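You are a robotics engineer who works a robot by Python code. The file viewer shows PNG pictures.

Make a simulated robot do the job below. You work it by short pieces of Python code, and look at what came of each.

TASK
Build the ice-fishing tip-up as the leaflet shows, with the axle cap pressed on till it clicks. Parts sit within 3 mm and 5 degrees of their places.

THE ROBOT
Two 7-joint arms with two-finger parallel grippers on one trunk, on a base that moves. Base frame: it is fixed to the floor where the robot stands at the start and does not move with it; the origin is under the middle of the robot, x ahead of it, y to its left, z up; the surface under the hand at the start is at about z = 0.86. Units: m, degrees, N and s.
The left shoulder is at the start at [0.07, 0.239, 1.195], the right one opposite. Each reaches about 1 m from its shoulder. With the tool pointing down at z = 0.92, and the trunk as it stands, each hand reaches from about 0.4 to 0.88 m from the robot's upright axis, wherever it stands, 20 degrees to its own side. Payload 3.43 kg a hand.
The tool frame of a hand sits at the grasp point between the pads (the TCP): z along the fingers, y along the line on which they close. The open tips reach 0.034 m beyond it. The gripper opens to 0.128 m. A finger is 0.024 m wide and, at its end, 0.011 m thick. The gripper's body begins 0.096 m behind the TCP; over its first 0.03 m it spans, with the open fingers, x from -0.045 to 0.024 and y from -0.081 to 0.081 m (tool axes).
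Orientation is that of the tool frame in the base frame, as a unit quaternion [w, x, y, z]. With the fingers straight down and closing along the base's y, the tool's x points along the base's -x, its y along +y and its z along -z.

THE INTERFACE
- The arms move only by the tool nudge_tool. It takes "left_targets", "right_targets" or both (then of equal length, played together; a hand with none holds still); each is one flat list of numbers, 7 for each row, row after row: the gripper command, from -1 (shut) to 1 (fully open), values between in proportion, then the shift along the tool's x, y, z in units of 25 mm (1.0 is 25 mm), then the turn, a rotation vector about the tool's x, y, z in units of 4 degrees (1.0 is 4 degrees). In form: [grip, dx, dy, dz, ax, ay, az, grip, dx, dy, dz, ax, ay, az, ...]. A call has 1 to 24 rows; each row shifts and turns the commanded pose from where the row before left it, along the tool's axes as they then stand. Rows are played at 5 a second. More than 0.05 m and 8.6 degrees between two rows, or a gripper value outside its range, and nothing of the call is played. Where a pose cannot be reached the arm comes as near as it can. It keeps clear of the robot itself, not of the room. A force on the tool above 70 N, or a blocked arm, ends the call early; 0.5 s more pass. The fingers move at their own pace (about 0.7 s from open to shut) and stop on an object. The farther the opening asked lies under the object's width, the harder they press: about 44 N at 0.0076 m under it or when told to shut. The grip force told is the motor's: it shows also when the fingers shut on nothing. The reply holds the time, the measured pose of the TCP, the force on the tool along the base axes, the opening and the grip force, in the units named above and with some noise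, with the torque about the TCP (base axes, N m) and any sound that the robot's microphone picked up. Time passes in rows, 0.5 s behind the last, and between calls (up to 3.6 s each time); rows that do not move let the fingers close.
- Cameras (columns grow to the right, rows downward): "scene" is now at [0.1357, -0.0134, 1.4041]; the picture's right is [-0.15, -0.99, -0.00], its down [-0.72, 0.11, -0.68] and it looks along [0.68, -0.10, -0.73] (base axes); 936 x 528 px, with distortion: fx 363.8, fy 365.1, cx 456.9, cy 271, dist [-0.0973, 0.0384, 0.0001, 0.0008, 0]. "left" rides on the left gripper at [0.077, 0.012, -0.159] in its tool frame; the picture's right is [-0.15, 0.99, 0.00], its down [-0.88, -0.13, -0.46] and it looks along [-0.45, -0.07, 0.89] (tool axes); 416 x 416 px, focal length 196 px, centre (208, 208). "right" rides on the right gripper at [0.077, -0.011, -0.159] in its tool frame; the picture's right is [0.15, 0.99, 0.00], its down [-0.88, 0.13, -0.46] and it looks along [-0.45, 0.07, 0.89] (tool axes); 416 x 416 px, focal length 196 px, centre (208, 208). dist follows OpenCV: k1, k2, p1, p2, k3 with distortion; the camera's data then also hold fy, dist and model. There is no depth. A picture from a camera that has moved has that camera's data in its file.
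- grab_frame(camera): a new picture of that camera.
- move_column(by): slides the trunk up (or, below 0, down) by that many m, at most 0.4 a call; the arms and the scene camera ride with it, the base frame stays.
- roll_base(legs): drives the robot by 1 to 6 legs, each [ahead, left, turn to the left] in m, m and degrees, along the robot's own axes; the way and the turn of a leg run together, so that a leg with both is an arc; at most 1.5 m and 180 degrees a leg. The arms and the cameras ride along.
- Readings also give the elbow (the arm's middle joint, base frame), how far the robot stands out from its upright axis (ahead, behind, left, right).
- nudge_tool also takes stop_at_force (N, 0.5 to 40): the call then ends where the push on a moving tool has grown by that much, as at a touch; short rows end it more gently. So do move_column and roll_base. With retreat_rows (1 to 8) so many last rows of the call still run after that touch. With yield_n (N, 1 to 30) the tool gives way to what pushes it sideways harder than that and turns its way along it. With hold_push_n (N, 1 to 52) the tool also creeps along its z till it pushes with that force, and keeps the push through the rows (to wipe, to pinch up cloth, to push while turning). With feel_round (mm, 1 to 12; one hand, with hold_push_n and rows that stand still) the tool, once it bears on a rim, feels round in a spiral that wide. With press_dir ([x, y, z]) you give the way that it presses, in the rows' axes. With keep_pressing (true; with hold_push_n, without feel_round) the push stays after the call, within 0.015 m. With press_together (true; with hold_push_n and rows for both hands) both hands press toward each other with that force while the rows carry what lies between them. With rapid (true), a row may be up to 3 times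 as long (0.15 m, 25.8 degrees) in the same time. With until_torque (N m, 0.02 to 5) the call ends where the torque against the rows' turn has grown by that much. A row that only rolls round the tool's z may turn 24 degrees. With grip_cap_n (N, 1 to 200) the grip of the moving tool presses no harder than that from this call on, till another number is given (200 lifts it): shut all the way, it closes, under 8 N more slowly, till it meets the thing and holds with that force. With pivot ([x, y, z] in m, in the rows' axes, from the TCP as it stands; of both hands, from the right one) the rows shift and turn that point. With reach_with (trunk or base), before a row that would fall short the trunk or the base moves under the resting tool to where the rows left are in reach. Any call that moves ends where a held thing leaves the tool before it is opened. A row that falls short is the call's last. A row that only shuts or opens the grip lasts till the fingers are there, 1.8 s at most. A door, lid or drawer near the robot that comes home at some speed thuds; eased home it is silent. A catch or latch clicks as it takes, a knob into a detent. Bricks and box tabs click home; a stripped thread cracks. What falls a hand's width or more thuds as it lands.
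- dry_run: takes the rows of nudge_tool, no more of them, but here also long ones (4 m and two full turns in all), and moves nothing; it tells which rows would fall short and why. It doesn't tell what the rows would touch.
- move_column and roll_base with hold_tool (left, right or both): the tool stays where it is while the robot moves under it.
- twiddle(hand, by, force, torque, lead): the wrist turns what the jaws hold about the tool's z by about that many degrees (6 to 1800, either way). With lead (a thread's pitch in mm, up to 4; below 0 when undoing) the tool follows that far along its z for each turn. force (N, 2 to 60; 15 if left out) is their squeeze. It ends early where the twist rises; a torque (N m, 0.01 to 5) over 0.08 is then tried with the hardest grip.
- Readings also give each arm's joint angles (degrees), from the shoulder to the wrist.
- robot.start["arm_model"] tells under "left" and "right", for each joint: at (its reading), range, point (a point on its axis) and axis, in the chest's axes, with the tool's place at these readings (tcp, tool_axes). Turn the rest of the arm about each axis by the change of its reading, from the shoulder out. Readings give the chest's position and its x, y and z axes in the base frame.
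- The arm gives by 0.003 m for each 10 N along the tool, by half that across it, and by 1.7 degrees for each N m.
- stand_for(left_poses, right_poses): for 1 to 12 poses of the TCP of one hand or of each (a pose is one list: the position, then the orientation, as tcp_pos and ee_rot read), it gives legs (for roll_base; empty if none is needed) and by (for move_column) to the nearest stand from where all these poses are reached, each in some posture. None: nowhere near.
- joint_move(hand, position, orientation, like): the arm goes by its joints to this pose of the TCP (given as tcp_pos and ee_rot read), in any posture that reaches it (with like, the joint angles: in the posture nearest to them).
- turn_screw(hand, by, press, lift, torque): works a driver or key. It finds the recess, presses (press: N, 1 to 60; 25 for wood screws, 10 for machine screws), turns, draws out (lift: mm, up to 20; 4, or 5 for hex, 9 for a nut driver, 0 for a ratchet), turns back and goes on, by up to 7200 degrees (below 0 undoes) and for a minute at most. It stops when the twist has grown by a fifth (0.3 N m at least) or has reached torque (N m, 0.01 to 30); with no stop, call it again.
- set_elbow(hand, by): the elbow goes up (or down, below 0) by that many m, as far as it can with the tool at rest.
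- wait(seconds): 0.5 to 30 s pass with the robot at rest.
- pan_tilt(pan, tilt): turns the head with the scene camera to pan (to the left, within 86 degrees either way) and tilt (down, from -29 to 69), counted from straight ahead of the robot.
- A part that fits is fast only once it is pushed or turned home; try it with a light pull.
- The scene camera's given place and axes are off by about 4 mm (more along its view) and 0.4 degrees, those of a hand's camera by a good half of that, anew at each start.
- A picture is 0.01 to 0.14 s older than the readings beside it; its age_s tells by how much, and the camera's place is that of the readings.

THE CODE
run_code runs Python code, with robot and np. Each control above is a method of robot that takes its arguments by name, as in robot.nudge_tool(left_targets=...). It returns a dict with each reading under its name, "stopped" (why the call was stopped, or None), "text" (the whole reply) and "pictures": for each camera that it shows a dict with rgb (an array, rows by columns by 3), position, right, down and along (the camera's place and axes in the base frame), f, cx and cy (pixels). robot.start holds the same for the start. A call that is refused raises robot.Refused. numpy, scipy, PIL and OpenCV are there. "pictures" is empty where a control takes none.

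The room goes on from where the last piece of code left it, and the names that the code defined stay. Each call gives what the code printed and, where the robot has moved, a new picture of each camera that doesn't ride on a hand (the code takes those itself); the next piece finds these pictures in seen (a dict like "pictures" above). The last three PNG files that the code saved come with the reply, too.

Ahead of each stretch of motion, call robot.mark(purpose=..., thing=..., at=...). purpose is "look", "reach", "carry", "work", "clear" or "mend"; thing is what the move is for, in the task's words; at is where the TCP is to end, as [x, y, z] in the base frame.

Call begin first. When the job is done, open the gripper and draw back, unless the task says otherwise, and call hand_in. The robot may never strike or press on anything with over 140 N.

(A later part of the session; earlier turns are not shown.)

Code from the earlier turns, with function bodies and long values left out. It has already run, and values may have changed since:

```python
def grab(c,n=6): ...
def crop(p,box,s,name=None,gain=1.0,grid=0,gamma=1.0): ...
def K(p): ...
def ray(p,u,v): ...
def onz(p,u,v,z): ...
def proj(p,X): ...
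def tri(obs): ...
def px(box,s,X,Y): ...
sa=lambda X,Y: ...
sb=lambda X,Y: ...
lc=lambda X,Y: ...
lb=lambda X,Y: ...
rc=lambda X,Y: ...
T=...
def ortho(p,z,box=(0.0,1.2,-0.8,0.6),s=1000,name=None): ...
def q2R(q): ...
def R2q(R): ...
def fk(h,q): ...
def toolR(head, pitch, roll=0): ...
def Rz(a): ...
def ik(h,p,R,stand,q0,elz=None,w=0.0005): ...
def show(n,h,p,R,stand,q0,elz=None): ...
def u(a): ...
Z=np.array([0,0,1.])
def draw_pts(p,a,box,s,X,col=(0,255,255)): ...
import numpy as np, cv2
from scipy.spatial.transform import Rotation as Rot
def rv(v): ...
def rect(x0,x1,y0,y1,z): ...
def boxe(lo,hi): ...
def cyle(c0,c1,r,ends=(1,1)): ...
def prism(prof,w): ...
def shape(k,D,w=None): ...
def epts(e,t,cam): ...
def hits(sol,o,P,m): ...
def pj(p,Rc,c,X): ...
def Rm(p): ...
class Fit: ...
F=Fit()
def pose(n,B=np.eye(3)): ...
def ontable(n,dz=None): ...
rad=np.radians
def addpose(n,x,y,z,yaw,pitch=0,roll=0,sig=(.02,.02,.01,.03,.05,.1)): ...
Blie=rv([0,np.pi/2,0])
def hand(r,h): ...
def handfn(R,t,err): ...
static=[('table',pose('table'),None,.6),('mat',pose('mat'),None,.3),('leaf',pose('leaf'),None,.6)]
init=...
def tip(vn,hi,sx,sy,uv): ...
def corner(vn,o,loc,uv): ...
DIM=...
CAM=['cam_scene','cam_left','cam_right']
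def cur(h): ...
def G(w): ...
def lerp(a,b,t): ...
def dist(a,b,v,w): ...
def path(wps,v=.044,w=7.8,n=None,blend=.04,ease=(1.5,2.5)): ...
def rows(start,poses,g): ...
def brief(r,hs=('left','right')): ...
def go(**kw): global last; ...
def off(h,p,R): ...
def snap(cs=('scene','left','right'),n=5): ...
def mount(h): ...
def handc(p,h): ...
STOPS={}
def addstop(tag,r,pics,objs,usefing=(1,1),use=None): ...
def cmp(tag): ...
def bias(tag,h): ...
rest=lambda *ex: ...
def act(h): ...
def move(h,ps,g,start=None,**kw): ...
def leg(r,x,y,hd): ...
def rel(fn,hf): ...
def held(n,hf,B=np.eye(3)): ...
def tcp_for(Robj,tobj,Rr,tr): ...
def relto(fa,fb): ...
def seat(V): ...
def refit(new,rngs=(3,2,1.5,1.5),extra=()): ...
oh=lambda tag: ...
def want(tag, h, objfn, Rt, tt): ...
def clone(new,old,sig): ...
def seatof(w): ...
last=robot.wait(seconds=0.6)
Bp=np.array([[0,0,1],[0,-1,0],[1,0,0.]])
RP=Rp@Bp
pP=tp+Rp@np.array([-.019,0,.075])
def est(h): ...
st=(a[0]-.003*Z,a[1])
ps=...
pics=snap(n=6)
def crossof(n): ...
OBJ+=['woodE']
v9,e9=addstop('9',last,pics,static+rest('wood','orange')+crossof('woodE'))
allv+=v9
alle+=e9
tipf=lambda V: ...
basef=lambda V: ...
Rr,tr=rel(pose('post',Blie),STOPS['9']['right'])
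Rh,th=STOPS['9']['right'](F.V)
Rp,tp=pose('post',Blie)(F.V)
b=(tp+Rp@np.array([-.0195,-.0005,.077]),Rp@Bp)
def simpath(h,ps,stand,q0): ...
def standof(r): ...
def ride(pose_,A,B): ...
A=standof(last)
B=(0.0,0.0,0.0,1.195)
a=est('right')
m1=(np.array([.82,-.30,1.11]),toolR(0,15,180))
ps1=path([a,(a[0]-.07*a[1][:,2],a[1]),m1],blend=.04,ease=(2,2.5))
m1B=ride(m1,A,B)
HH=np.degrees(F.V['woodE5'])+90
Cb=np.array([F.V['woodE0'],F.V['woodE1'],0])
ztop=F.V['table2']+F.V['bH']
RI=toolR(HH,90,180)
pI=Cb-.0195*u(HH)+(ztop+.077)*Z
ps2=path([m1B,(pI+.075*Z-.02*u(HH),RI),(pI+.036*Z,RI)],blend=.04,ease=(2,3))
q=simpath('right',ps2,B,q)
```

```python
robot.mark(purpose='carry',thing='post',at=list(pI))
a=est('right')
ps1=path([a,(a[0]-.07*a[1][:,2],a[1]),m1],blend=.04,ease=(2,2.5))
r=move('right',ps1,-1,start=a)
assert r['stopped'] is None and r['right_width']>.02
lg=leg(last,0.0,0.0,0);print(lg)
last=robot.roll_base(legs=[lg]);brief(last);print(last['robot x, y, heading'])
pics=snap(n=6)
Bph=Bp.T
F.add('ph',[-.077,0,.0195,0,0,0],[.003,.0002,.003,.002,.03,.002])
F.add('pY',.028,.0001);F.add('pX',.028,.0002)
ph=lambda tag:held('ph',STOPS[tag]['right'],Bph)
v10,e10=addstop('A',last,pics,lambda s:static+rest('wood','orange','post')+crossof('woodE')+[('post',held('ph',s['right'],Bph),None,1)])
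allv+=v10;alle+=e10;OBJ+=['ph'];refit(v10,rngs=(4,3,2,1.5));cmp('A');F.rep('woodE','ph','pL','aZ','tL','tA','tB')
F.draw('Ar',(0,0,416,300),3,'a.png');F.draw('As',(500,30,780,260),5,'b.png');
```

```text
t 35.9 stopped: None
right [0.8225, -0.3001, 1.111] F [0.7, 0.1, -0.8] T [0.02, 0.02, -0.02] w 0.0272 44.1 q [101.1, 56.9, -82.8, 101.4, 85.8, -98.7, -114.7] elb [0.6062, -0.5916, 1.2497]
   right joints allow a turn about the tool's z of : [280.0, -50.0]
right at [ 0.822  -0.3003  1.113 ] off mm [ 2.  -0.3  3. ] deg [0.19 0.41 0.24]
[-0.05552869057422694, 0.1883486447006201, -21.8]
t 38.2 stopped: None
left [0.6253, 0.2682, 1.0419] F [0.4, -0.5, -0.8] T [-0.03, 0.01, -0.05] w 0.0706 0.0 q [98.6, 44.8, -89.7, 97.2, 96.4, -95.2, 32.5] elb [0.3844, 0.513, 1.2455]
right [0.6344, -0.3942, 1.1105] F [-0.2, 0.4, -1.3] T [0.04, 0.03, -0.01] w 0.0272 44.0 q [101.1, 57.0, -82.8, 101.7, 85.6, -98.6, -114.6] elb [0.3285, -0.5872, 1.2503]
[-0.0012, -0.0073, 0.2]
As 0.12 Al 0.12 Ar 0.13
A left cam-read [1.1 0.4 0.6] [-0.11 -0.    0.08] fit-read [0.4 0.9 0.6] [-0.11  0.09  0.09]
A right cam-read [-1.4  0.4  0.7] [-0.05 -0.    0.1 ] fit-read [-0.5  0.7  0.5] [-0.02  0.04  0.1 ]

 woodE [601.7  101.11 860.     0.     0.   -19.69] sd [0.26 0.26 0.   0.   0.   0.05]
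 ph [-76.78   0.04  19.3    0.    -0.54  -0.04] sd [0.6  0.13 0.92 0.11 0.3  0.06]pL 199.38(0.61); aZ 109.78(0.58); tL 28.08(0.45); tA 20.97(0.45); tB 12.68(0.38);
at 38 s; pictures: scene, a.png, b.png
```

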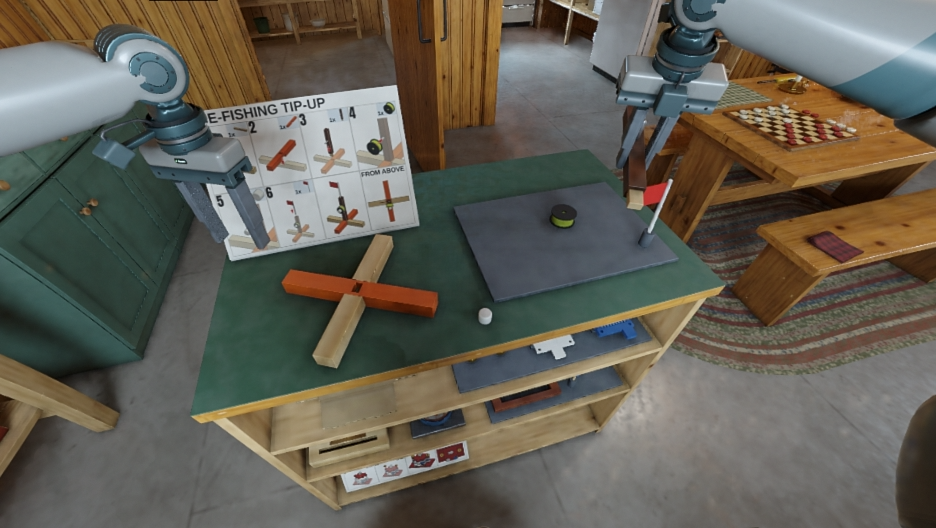

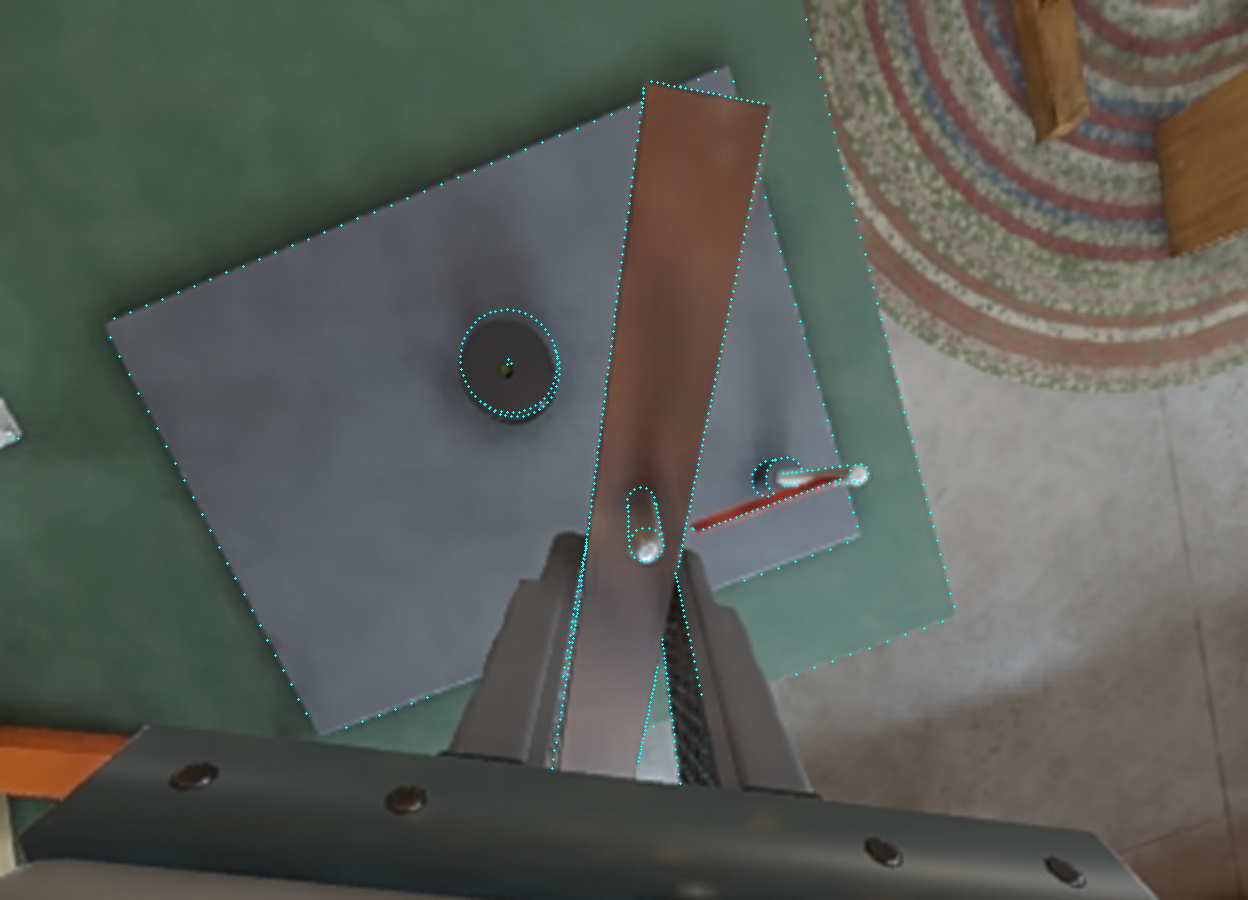

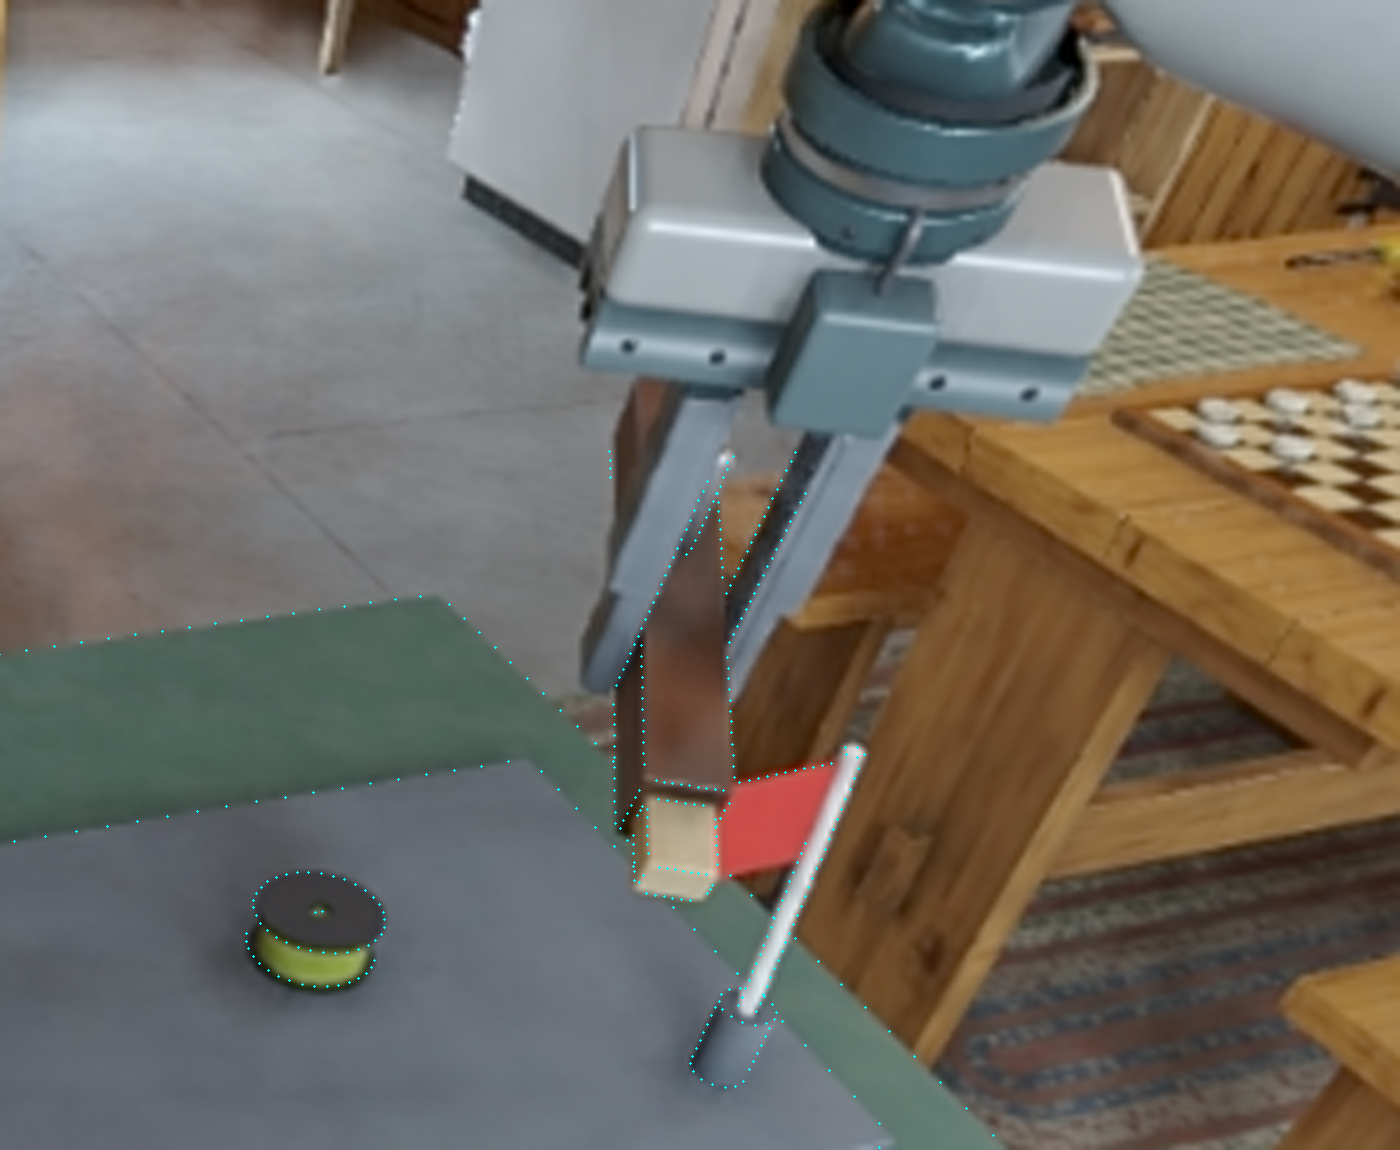

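```python
def postseat(n):
    def f(V): return rv([0,0,V[n+'5']+np.pi/2]),np.array([V[n+'0'],V[n+'1'],V['table2']+V['bH']])
    return f
Rs,ts=postseat('woodE')(F.V)
a,b=want('A','right',ph('A'),Rs,ts+.036*Z)
ps2=path([a,(b[0]+.045*Z-.02*u(HH),b[1]),b],blend=.04,ease=(2,3.5));print(len(ps2))
print(np.array([p+R@np.array([-.105,0,.019]) for p,R in ps2])[::2])
d=robot.dry_run(right_targets=rows(a,ps2,-1));print(d['text']);assert 'every row' in d['text']
r=move('right',ps2+[ps2[-1]],-1,start=a)
pics=snap(n=6)
vB,eB=addstop('B',last,pics,lambda s:static+rest('wood','orange','post','spool')+crossof('woodE')+[('post',held('ph',s['right'],Bph),None,1)])
allv+=vB;alle+=eB;refit(vB,rngs=(5,3,2,1.5));cmp('B');F.rep('woodE','ph','pL','aZ','tL','tA','tB')
print('post vs seat',relto(ph('B'),postseat('woodE')))
F.draw('Br',(0,0,416,300),3,'a.png');F.draw('Bs',(270,140,450,340),6,'b.png');F.draw('Bl',(0,120,180,280),7,'c.png');
```

```text
19
[[ 0.5436 -0.3518  1.0633]
 [ 0.5418 -0.3098  1.0447]
 [ 0.5436 -0.2599  1.0236]
 [ 0.5489 -0.2073  1.0035]
 [ 0.5569 -0.1518  0.9852]
 [ 0.5669 -0.0929  0.9693]
 [ 0.5777 -0.0307  0.9564]
 [ 0.5882  0.0346  0.9466]
 [ 0.5984  0.092   0.9184]
 [ 0.6016  0.1011  0.8967]]
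every row is in reach
t 43.1 stopped: None
right [0.5943, 0.0833, 1.0011] F [-0.3, -0.1, -1.8] T [-0.01, 0.01, 0.02] w 0.0272 43.7 q [56.9, 33.7, -77.5, 110.7, 11.0, -4.2, -129.2] elb [0.3886, -0.4547, 0.9974]
   right joints allow a turn about the tool's z of : [360.0, -150.0]
right at [0.5942 0.0831 1.0015] off mm [-0.7  0.9 -0.1] deg [-0.17 -0.08  0.1 ]
Bs 0.11 Bl 0.13 Br 0.23
B left cam-read [0.2 1.1 1.6] [-0.1   0.07  0.19] fit-read [0.6 1.2 1.9] [-0.13  0.06  0.12]
B right cam-read [-0.1 -0.2  0.4] [ 0.05  0.06 -0.02] fit-read [ 0.8 -0.4 -0.7] [0.09 0.1  0.05]

 woodE [601.59 101.1  860.     0.     0.   -19.69] sd [0.24 0.24 0.   0.   0.   0.04]
 ph [-76.79  -0.09  18.68  -0.01  -0.16  -0.  ] sd [0.38 0.1  0.5  0.1  0.13 0.05]pL 199.07(0.39); aZ 109.67(0.40); tL 28.37(0.39); tA 20.99(0.41); tB 12.56(0.34); 
post vs seat (array([-0.0687,  0.0956, 34.4185]), array([-0.0421, -0.2705,  0.14  ]))
at 43 s; pictures: scene, a.png, b.png, c.png
```

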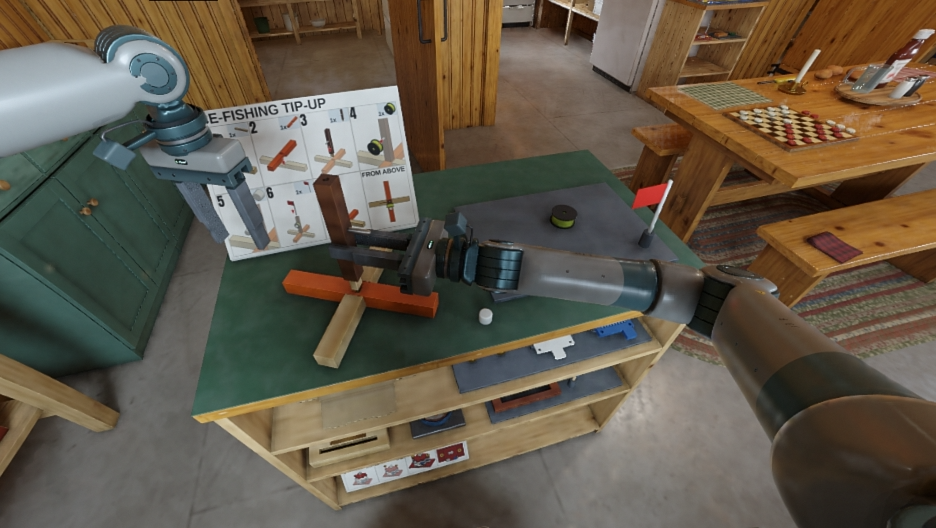

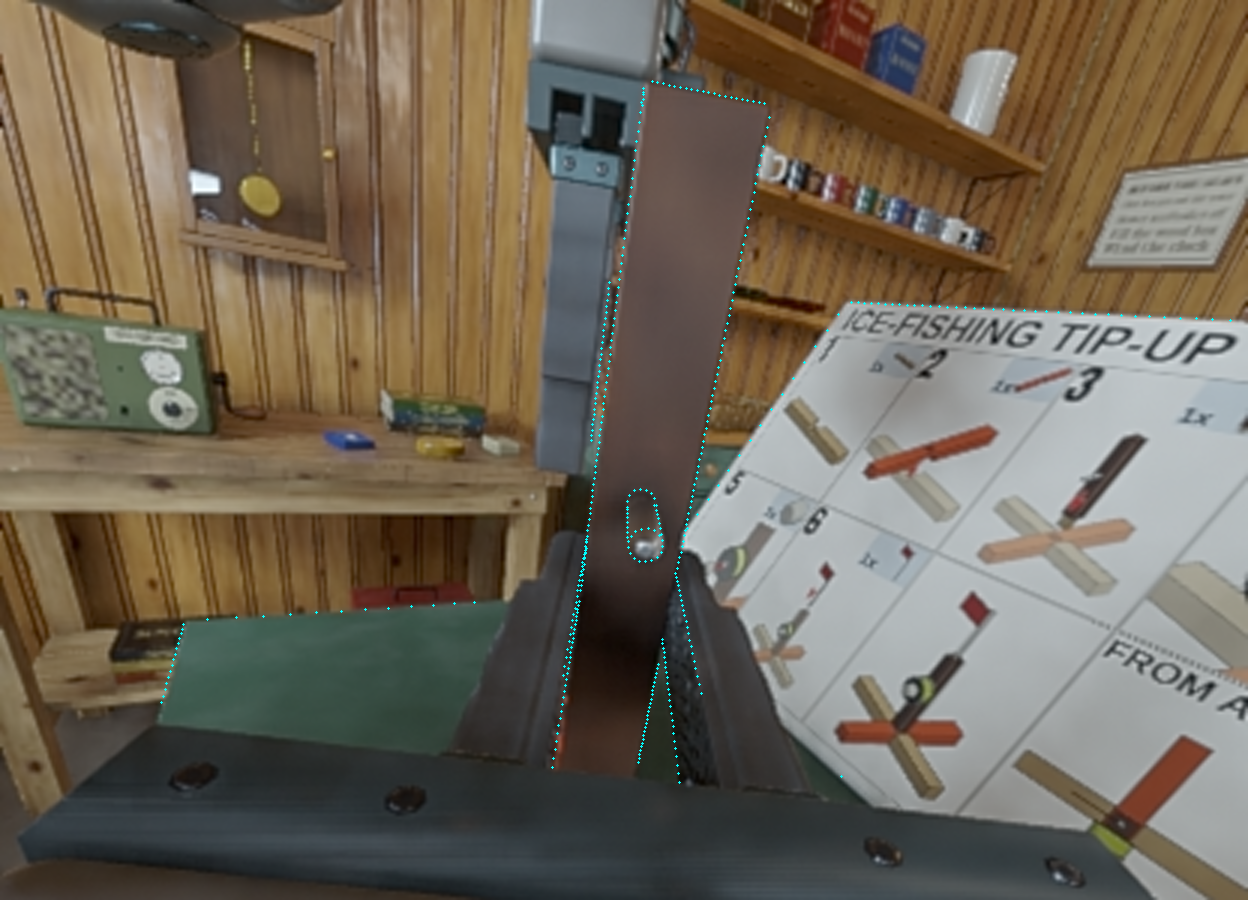

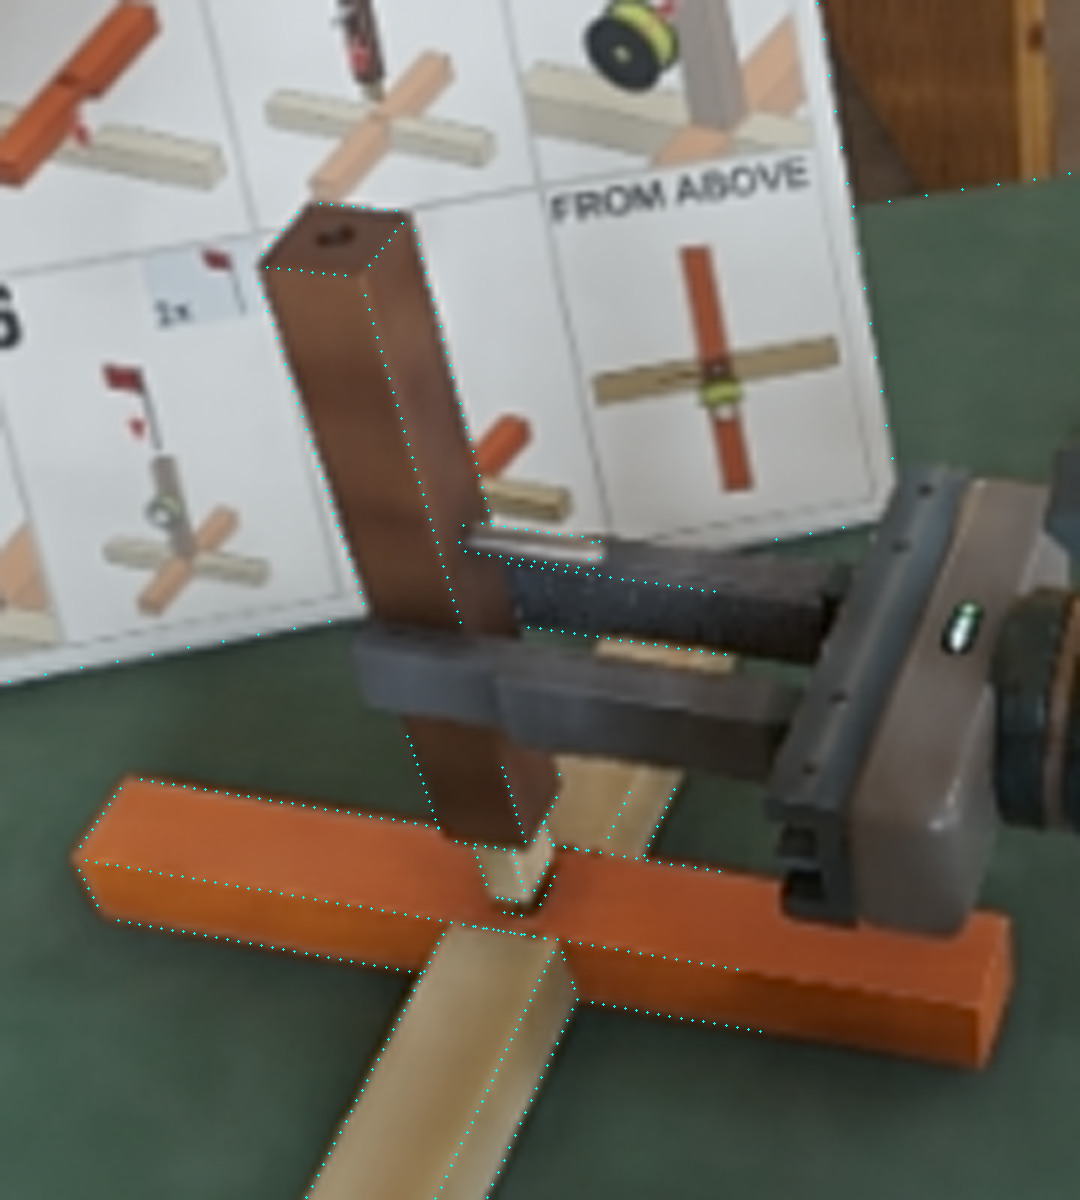

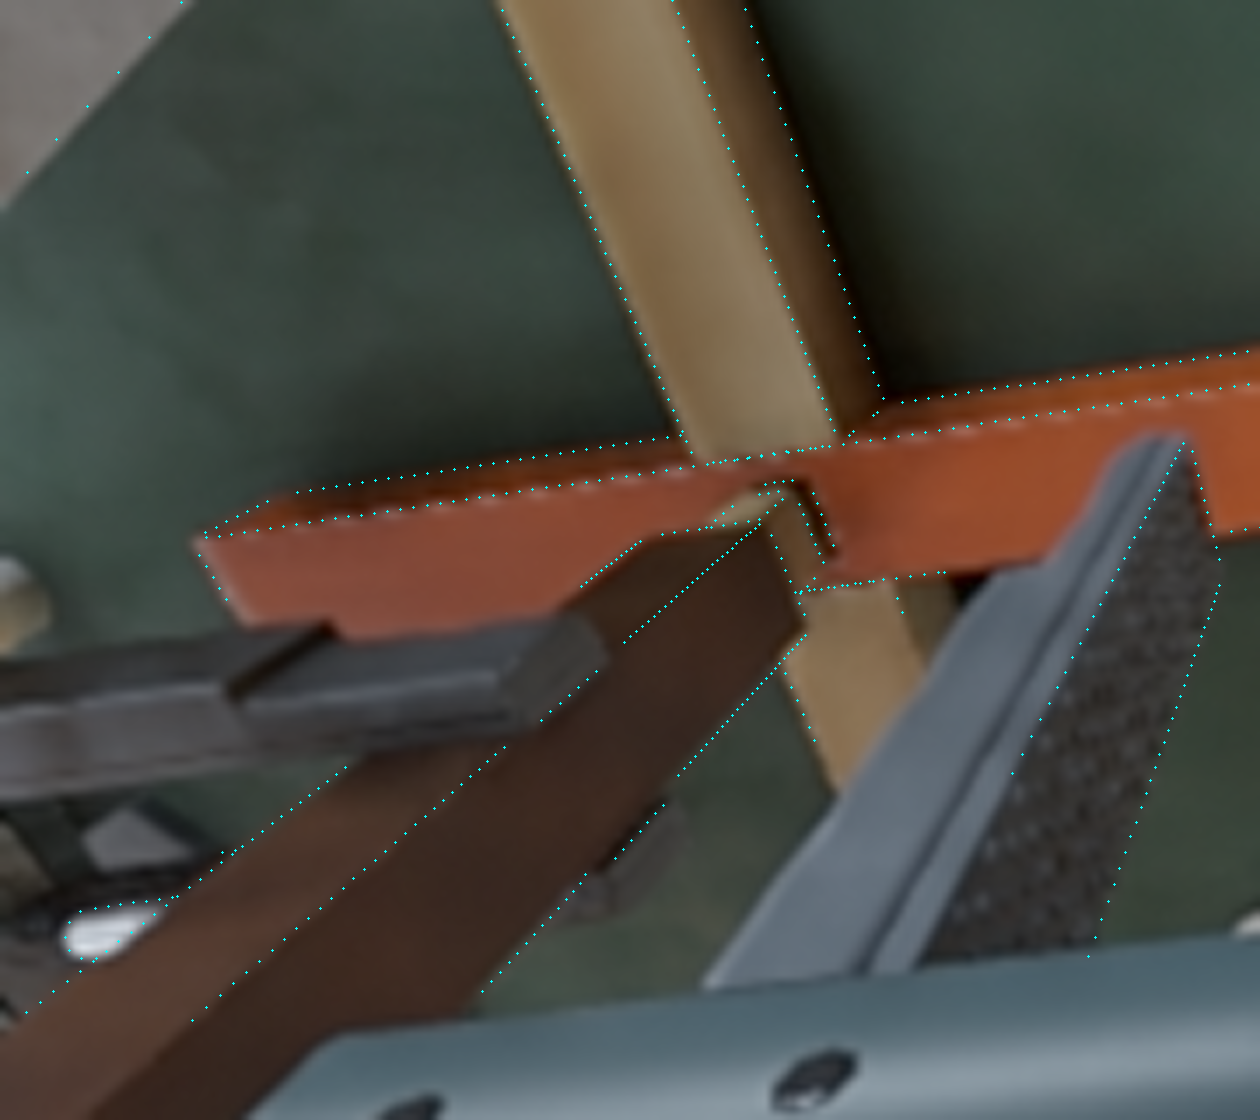

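```python
Rs,ts=postseat('woodE')(F.V)
a,b=want('B','right',ph('B'),Rs,ts+.0344*Z)
ps=[(a[0]-d*Z,a[1]) for d in(.002,.004,.006,.008,.011,.015,.019,.023,.027,.031,.034,.036,.038)]
r=move('right',ps,-1,start=a,stop_at_force=6)
pics=snap(n=6)
clone('woodF','woodE',(.005,.005,0,0,0,.03));OBJ+=['woodF']
vC,eC=addstop('C',last,pics,lambda s:static+rest('wood','orange','post','spool')+crossof('woodF')+[('post',held('ph',s['right'],Bph),None,1)])
allv+=vC;alle+=eC;refit(vC,rngs=(4,3,2,1.5));cmp('C');F.rep('woodE','woodF','ph')
print('post vs seat',relto(ph('C'),postseat('woodF')))
F.draw('Cs',(270,140,450,340),6,'b.png');crop(pics['left'],(60,150,150,230),10,'c.png',gamma=.7);
```

```text
t 46.5 stopped: stopped in row 13 (right hand): the force on the tool changed by as much as was asked; the commanded pose now lies on the row's line, as far along as the tool got
right [0.595, 0.0823, 0.9669] F [0.2, -0.1, 0.5] T [0.08, -0.05, -0.02] w 0.0272 43.8 q [53.1, 32.9, -76.9, 107.8, 8.2, -1.1, -130.1] elb [0.3773, -0.447, 0.9776]
   right joints allow a turn about the tool's z of : [360.0, -140.0]
   stopped in row 13 (right hand) : the force on the tool changed by as much as was asked; the commanded pose now lies on the row's line, as far along as the tool got
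right at [0.5945 0.0812 0.9682] off mm [-0.6 -1.7  5.8] deg [ 0.05 -0.14 -0.1 ]
Cs 0.11 Cl 0.12 Cr 0.19
C left cam-read [0.2 1.2 1.6] [-0.11  0.08  0.18] fit-read [0.7 1.1 1.9] [-0.13  0.06  0.13]
C right cam-read [-0.5 -1.1  1.3] [ 0.1   0.03 -0.  ] fit-read [ 0.1  0.2 -0. ] [0.07 0.12 0.06]

 woodE [601.54 101.04 860.     0.     0.   -19.7 ] sd [0.23 0.23 0.   0.   0.   0.04]
 woodF [601.41 100.65 860.     0.     0.   -19.58] sd [0.29 0.29 0.   0.   0.   0.07]
 ph [-77.05  -0.13  18.57  -0.03  -0.15   0.02] sd [0.33 0.09 0.42 0.09 0.1  0.04]
post vs seat (array([-0.0041, -0.13  ,  0.6386]), array([-0.0584, -0.322 , -0.0114]))
at 47 s; pictures: scene, b.png, c.png
```

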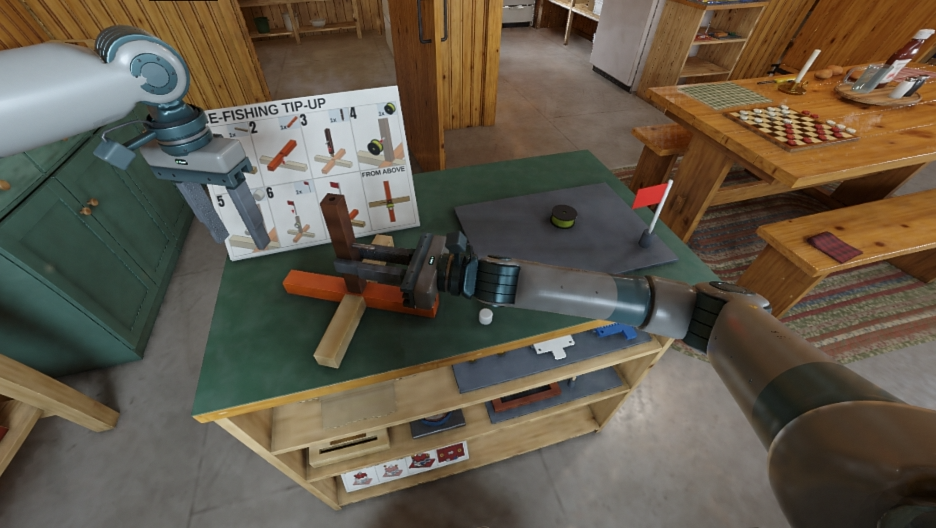

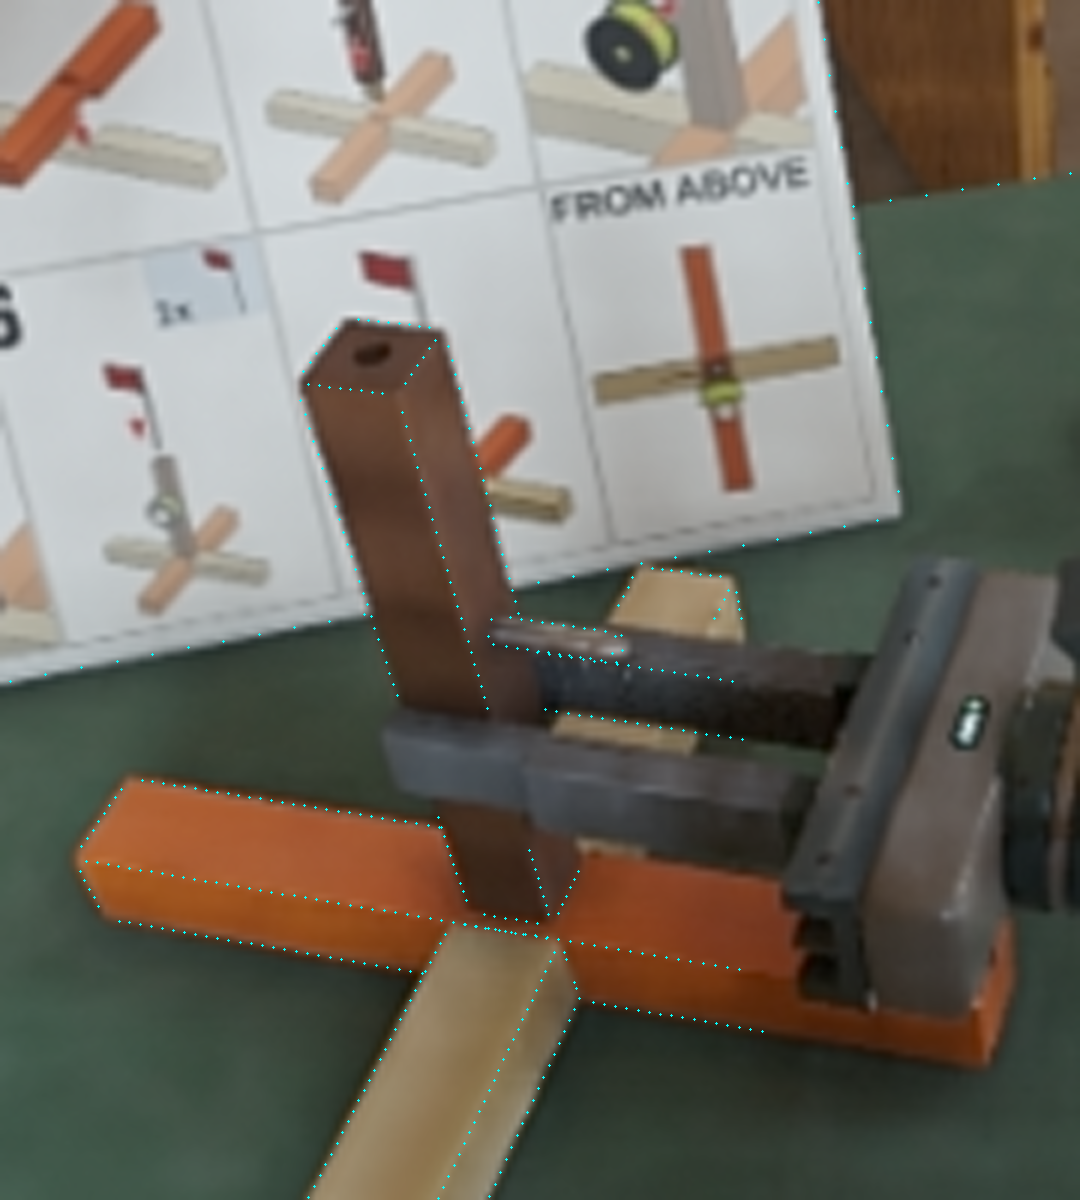

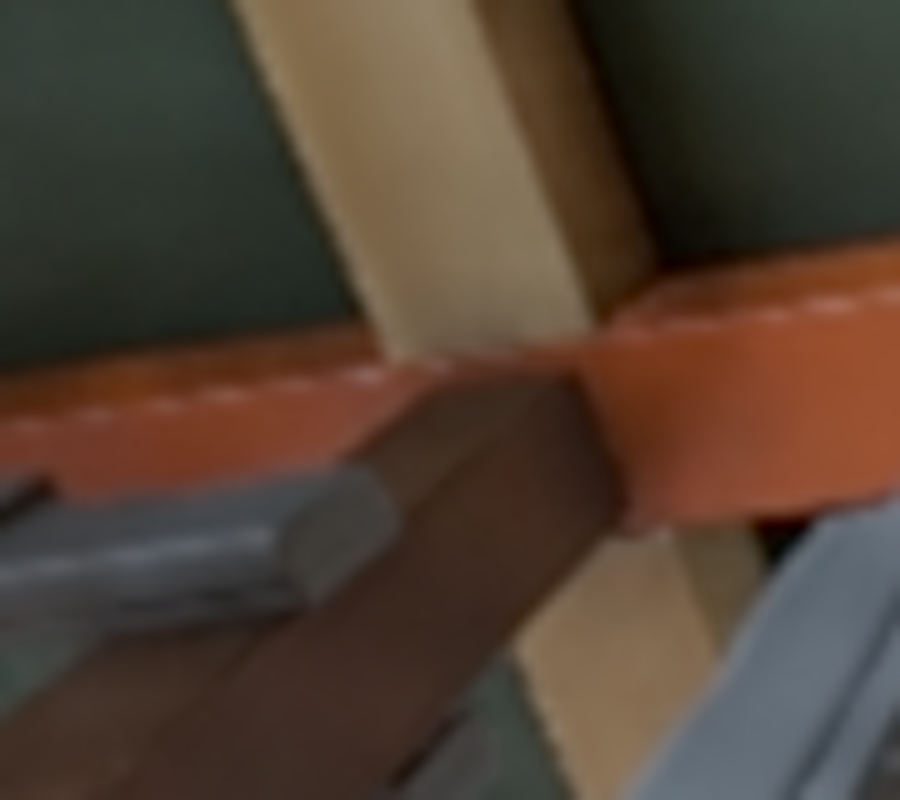

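```python
a=est('right')
robot.mark(purpose='work',thing='post',at=list(a[0]-.001*Z))
r=move('right',[(a[0]-.002*Z,a[1])]+[(a[0]-.0045*Z,a[1])]*2,-1,start=a)
cmdR=(a[0]-.0045*Z,a[1])
# spool: hole centre from many views
obs=[(F.pic('0s'),*T['spool top'][0][1:]),(F.pic('0l'),*T['spool top'][1][1:]),(F.pic('0r'),*T['spool top'][2][1:]),(F.pic('3s'),*px((510,170),5,617,514)),(F.pic('Ar'),*px((0,0),3,506,371)),(F.pic('3r'),*px((0,0),3,539,541))]
print(tri(obs))
X,_=tri(obs)
F.add('spool0',X[0],.001);F.add('spool1',X[1],.001);F.add('sH',X[2]-F.V['mat2'],.0005);F.add('sR',.029,.001);F.add('sh',.0045,.0003)
sv=[v for v in allv if any(o[0]=='spool' for o in F.views[v]['objs'])]
refit(sv,rngs=(1.5,1.5));F.rep('spool','sH','sR','sh','mat2','table2','cap','cH','cR')
def flagpts():
    R,t=pose('flag')(F.V);return np.array([t+R@np.array([x,0,z]) for x in np.linspace(0,.072,5) for z in(0,-.04)]+[t-R[:,2]*d for d in(.08,.12)])
def segd(a,b,P):
    d=b-a;t=np.clip((P-a)@d/(d@d),0,1);return np.linalg.norm(P-a-t[:,None]*d,axis=1).min()
def simpath(h,ps,stand,q0,every=2):
    q=np.array(q0,float);FP=flagpts()
    for i,(p,R) in enumerate(ps):
        q,e,pts=ik(h,p,R,stand,q)
        if i%every==0 or i==len(ps)-1: print(i,np.round(q).astype(int),'err %.3f %.1f'%e,'elb',np.round(pts[3],2),'wr',np.round(pts[5],2),'tcp',np.round(p,2),'flag d %.3f %.3f'%(segd(pts[3],pts[5],FP),segd(pts[5],p,FP)))
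    return q
B=standof(last)
sc=np.array([F.V['spool0'],F.V['spool1'],0]);zm=F.V['mat2']
a=est('right');pS=sc+(zm+.034+.004)*Z
for hs in(-10,):
    RS=toolR(hs,0,180)
    psR=path([a,(a[0]-.075*u(HH)+.015*Z,a[1]),(pS+.075*Z,RS),(pS,RS)],blend=[.04,.04],ease=(1.5,3.5))
    simpath('right',psR,B,last['right_joint angles'])
F.draw('Ar',(130,80,210,160),10,'a.png');F.draw('3s',(605,250,665,305),12,'b.png');
```

```text
t 47.2 stopped: None
right [0.5947, 0.082, 0.9668] F [0.8, 0.6, 7.8] T [0.05, -0.02, -0.01] w 0.0272 43.6 q [52.9, 32.8, -76.8, 107.5, 8.0, -0.8, -130.1] elb [0.3771, -0.4462, 0.9744]
   right joints allow a turn about the tool's z of : [360.0, -210.0]
right at [0.5948 0.0828 0.9676] off mm [0.1 1.1 4.6] deg [ 0.27 -0.14  0.06]
(array([ 0.7558, -0.3553,  0.8945]), [array([ 0.3, -0. ]), array([ 0.3, -0.1]), array([-0.2,  0.6]), array([-0.2,  0.3]), array([0.2, 0.2]), array([0.3, 0. ])])
0s 0.08 0l 0.16 0r 0.13 1s 0.07 1l 0.15 1r 0.12 2s 0.09 2l 0.10 2r 0.14 3s 0.08 3l 0.10 3r 0.12 4s 0.09 4l 0.11 4r 0.10 5s 0.09 5l 0.11 5r 0.15 6s 0.09 6l 0.11 6r 0.14 7s 0.09 7l 0.10 7r 0.15 8s 0.09 8l 0.12 8r 0.16 9s 0.09 9l 0.12 9r 0.13 As 0.10 Al 0.12 Ar 0.12

 spool [ 756.4  -355.43  866.      0.      0.      0.  ] sd [0.35 0.33 0.   0.   0.   0.  ]sH 25.59(0.15); sR 28.97(0.08); sh 4.42(0.20); mat2 868.63(0.43); table2 859.86(0.39); 
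 cap [ 518.04 -126.17  860.      0.      0.      0.  ] sd [0.27 0.25 0.   0.   0.   0.  ]cH 16.04(0.30); cR 11.95(0.08); 
0 [  53   35  -77  110    8   -1 -130] err 0.000 0.0 elb [ 0.37 -0.46  0.98] wr [ 0.51 -0.15  0.97] tcp [0.59 0.07 0.97] flag d 0.235 0.310
2 [  56   46  -79  118   13   -4 -126] err 0.000 0.0 elb [ 0.34 -0.53  1.02] wr [ 0.49 -0.23  1.  ] tcp [ 0.58 -0.01  0.98] flag d 0.230 0.259
4 [  68   52  -87  121   25  -14 -121] err 0.000 0.0 elb [ 0.35 -0.56  1.09] wr [ 0.49 -0.26  1.04] tcp [ 0.61 -0.06  0.98] flag d 0.215 0.233
6 [  82   54  -98  120   42  -22 -122] err 0.000 0.0 elb [ 0.35 -0.57  1.15] wr [ 0.51 -0.28  1.09] tcp [ 0.63 -0.11  0.98] flag d 0.207 0.214
8 [  93   54 -105  116   63  -30 -128] err 0.000 0.0 elb [ 0.35 -0.57  1.2 ] wr [ 0.53 -0.3   1.13] tcp [ 0.66 -0.16  0.98] flag d 0.200 0.198
10 [  99   52 -107  109   80  -42 -134] err 0.000 0.0 elb [ 0.36 -0.56  1.23] wr [ 0.57 -0.31  1.17] tcp [ 0.68 -0.21  0.98] flag d 0.196 0.176
12 [ 102   49 -108   98   92  -55 -137] err 0.000 0.0 elb [ 0.38 -0.55  1.25] wr [ 0.62 -0.32  1.19] tcp [ 0.71 -0.26  0.98] flag d 0.196 0.155
14 [ 103   43 -109   83  100  -68 -141] err 0.000 0.0 elb [ 0.4  -0.51  1.26] wr [ 0.69 -0.34  1.21] tcp [ 0.73 -0.3   0.98] flag d 0.201 0.138
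16 [ 100   35 -111   63  105  -80 -145] err 0.000 0.0 elb [ 0.44 -0.47  1.25] wr [ 0.75 -0.35  1.2 ] tcp [ 0.76 -0.35  0.96] flag d 0.189 0.134
18 [  96   35 -112   61  104  -76 -146] err 0.000 0.0 elb [ 0.44 -0.46  1.22] wr [ 0.76 -0.36  1.15] tcp [ 0.76 -0.36  0.91] flag d 0.149 0.134
19 [  96   34 -112   61  104  -76 -146] err 0.000 0.0 elb [ 0.44 -0.46  1.22] wr [ 0.76 -0.36  1.14] tcp [ 0.76 -0.36  0.91] flag d 0.144 0.134
at 47 s; pictures: scene, a.png, b.png
```

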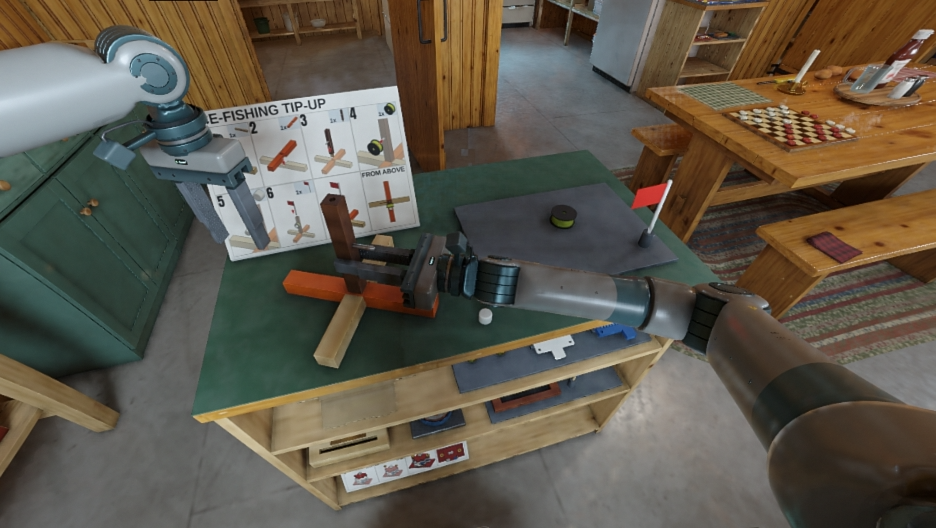

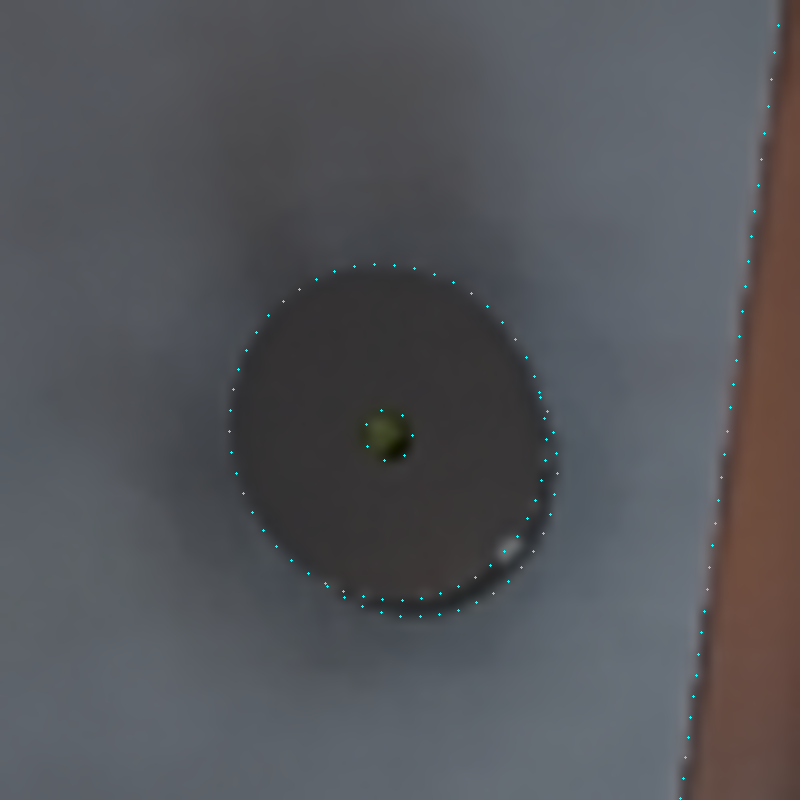

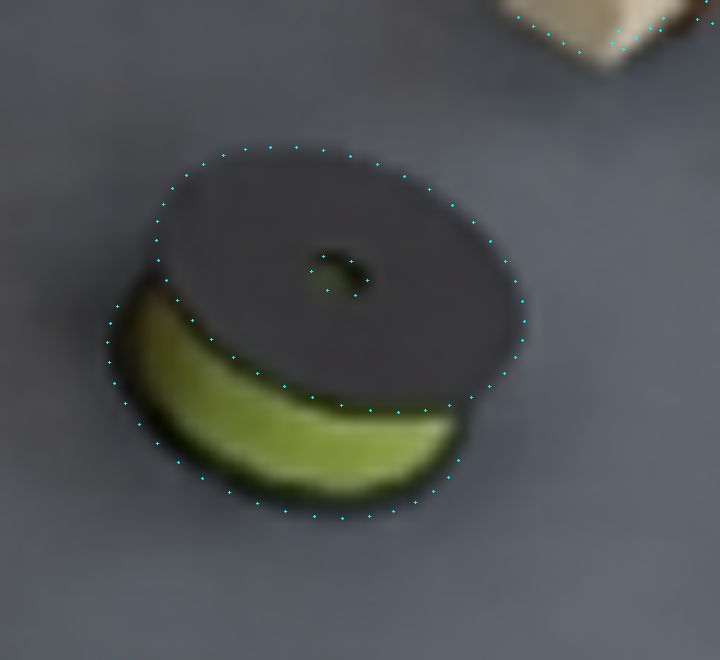

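```python
Rs,ts=postseat('woodF')(F.V);HH=np.degrees(F.V['woodF5'])+90
a=est('right');st=(a[0]-.0022*Z,a[1]);RS=toolR(-10,0,180);pS=sc+(zm+.034+.005)*Z
psR=[a]*2+path([a,(a[0]-.075*u(HH)+.015*Z,a[1]),(pS+.075*Z,RS),(pS,RS)],blend=[.04,.04],ease=(1.5,3.5))
al=est('left');RL=toolR(HH-90,0);pL_=ts+(.199-.006)*Z
psL=path([al,(np.r_[al[0][:2]-.05*u(HH)[:2],1.155],RL),(np.r_[pL_[:2],1.155],RL),(pL_,RL)],blend=[.05,.025],n=len(psR)-4,ease=(2,4))
psL=[al]*4+psL
rl=rows(al,psL,G(.062));rr=rows(st,psR,G(.088))
d=robot.dry_run(left_targets=rl,right_targets=rr);print(len(psR),d['text']);assert 'every row' in d['text']
robot.mark(purpose='reach',thing='spool (right hand) and top of the post (left hand)',at=list(pS))
r=go(left_targets=rl,right_targets=rr);off('left',pL_,RL);off('right',pS,RS)
pics=snap(n=6)
clone('woodG','woodF',(.005,.005,0,0,0,.03));F.add('pG',np.zeros(6),[.0005,.0005,.0005,.02,.02,.02]);OBJ+=['woodG','pG']
def postin(wn,pn):
    def f(V):
        R,t=postseat(wn)(V);v=[V[pn+str(i)] for i in range(6)];return R@rv(v[3:]),t+R@np.array(v[:3])
    return f
vD,eD=addstop('D',last,pics,lambda s:static+rest('wood','orange','post')+crossof('woodG')+[('post',postin('woodG','pG'),None,1)])
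allv+=vD;alle+=eD;refit(vD,rngs=(4,3,2,1.5));cmp('D');F.rep('woodG','pG','spool','sh','sR','sH')
print('post in left',rel(postin('woodG','pG'),STOPS['D']['left']))
print('spool in right',rel(init['spool'][1],STOPS['D']['right']))
F.draw('Dr',(100,100,320,270),5,'a.png');F.draw('Dl',(100,60,320,270),5,'b.png');
```

```text
22 every row is in reach
t 52.7 stopped: None
left [0.6023, 0.1, 1.0827] F [0.2, -0.2, -0.3] T [0.02, 0.02, -0.01] w 0.0626 0.0 q [102.1, 27.2, -88.0, 97.0, 101.2, -96.1, 50.9] elb [0.4495, 0.4033, 1.28]
right [0.7551, -0.3542, 0.9051] F [-0.7, -0.5, 0.3] T [-0.01, -0.02, -0.04] w 0.0882 0.0 q [100.1, 32.9, -122.1, 61.8, 110.7, -71.4, -146.4] elb [0.444, -0.4505, 1.2417]
   left joints allow a turn about the tool's z of : [220.0, -120.0]
   right joints allow a turn about the tool's z of : [320.0, -20.0]
left off mm [ 1.  -0.7  0.2] deg [ 0.19 -0.26  0.14]
right off mm [-1.3  1.2 -2.5] deg [-0.2   0.36 -0.21]
Ds 0.11 Dl 0.18 Dr 0.08
D left cam-read [ 1.2 -1.5 -0.6] [-0.02  0.21  0.16] fit-read [ 0.6 -0.8 -0.1] [-0.04  0.25  0.12]
D right cam-read [-1.  -0.2  2. ] [-0.05 -0.06 -0.04] fit-read [ 0.2 -0.4  1.5] [-0.01 -0.06 -0.1 ]

 woodG [601.31 100.89 860.     0.     0.   -19.66] sd [0.27 0.27 0.   0.   0.   0.06]
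 pG [ 0.19 -0.01 -0.15  0.45  0.1  -0.08] sd [0.23 0.28 0.34 0.13 0.1  0.34]
 spool [ 756.23 -355.42  866.      0.      0.      0.  ] sd [0.32 0.31 0.   0.   0.   0.  ]sh 4.38(0.14); sR 28.95(0.06); sH 25.59(0.14); 
post in left (array([[-0.007 ,  0.9999, -0.0073],
       [ 1.    ,  0.0071,  0.0042],
       [ 0.0042, -0.0073, -1.    ]]), array([0.0019, 0.0008, 0.1932]))
spool in right (array([[ 0.9838, -0.1789, -0.0046],
       [-0.1789, -0.9839,  0.0045],
       [-0.0053, -0.0036, -1.    ]]), array([0.0013, 0.0005, 0.0379]))
at 53 s; pictures: scene, a.png, b.png
```

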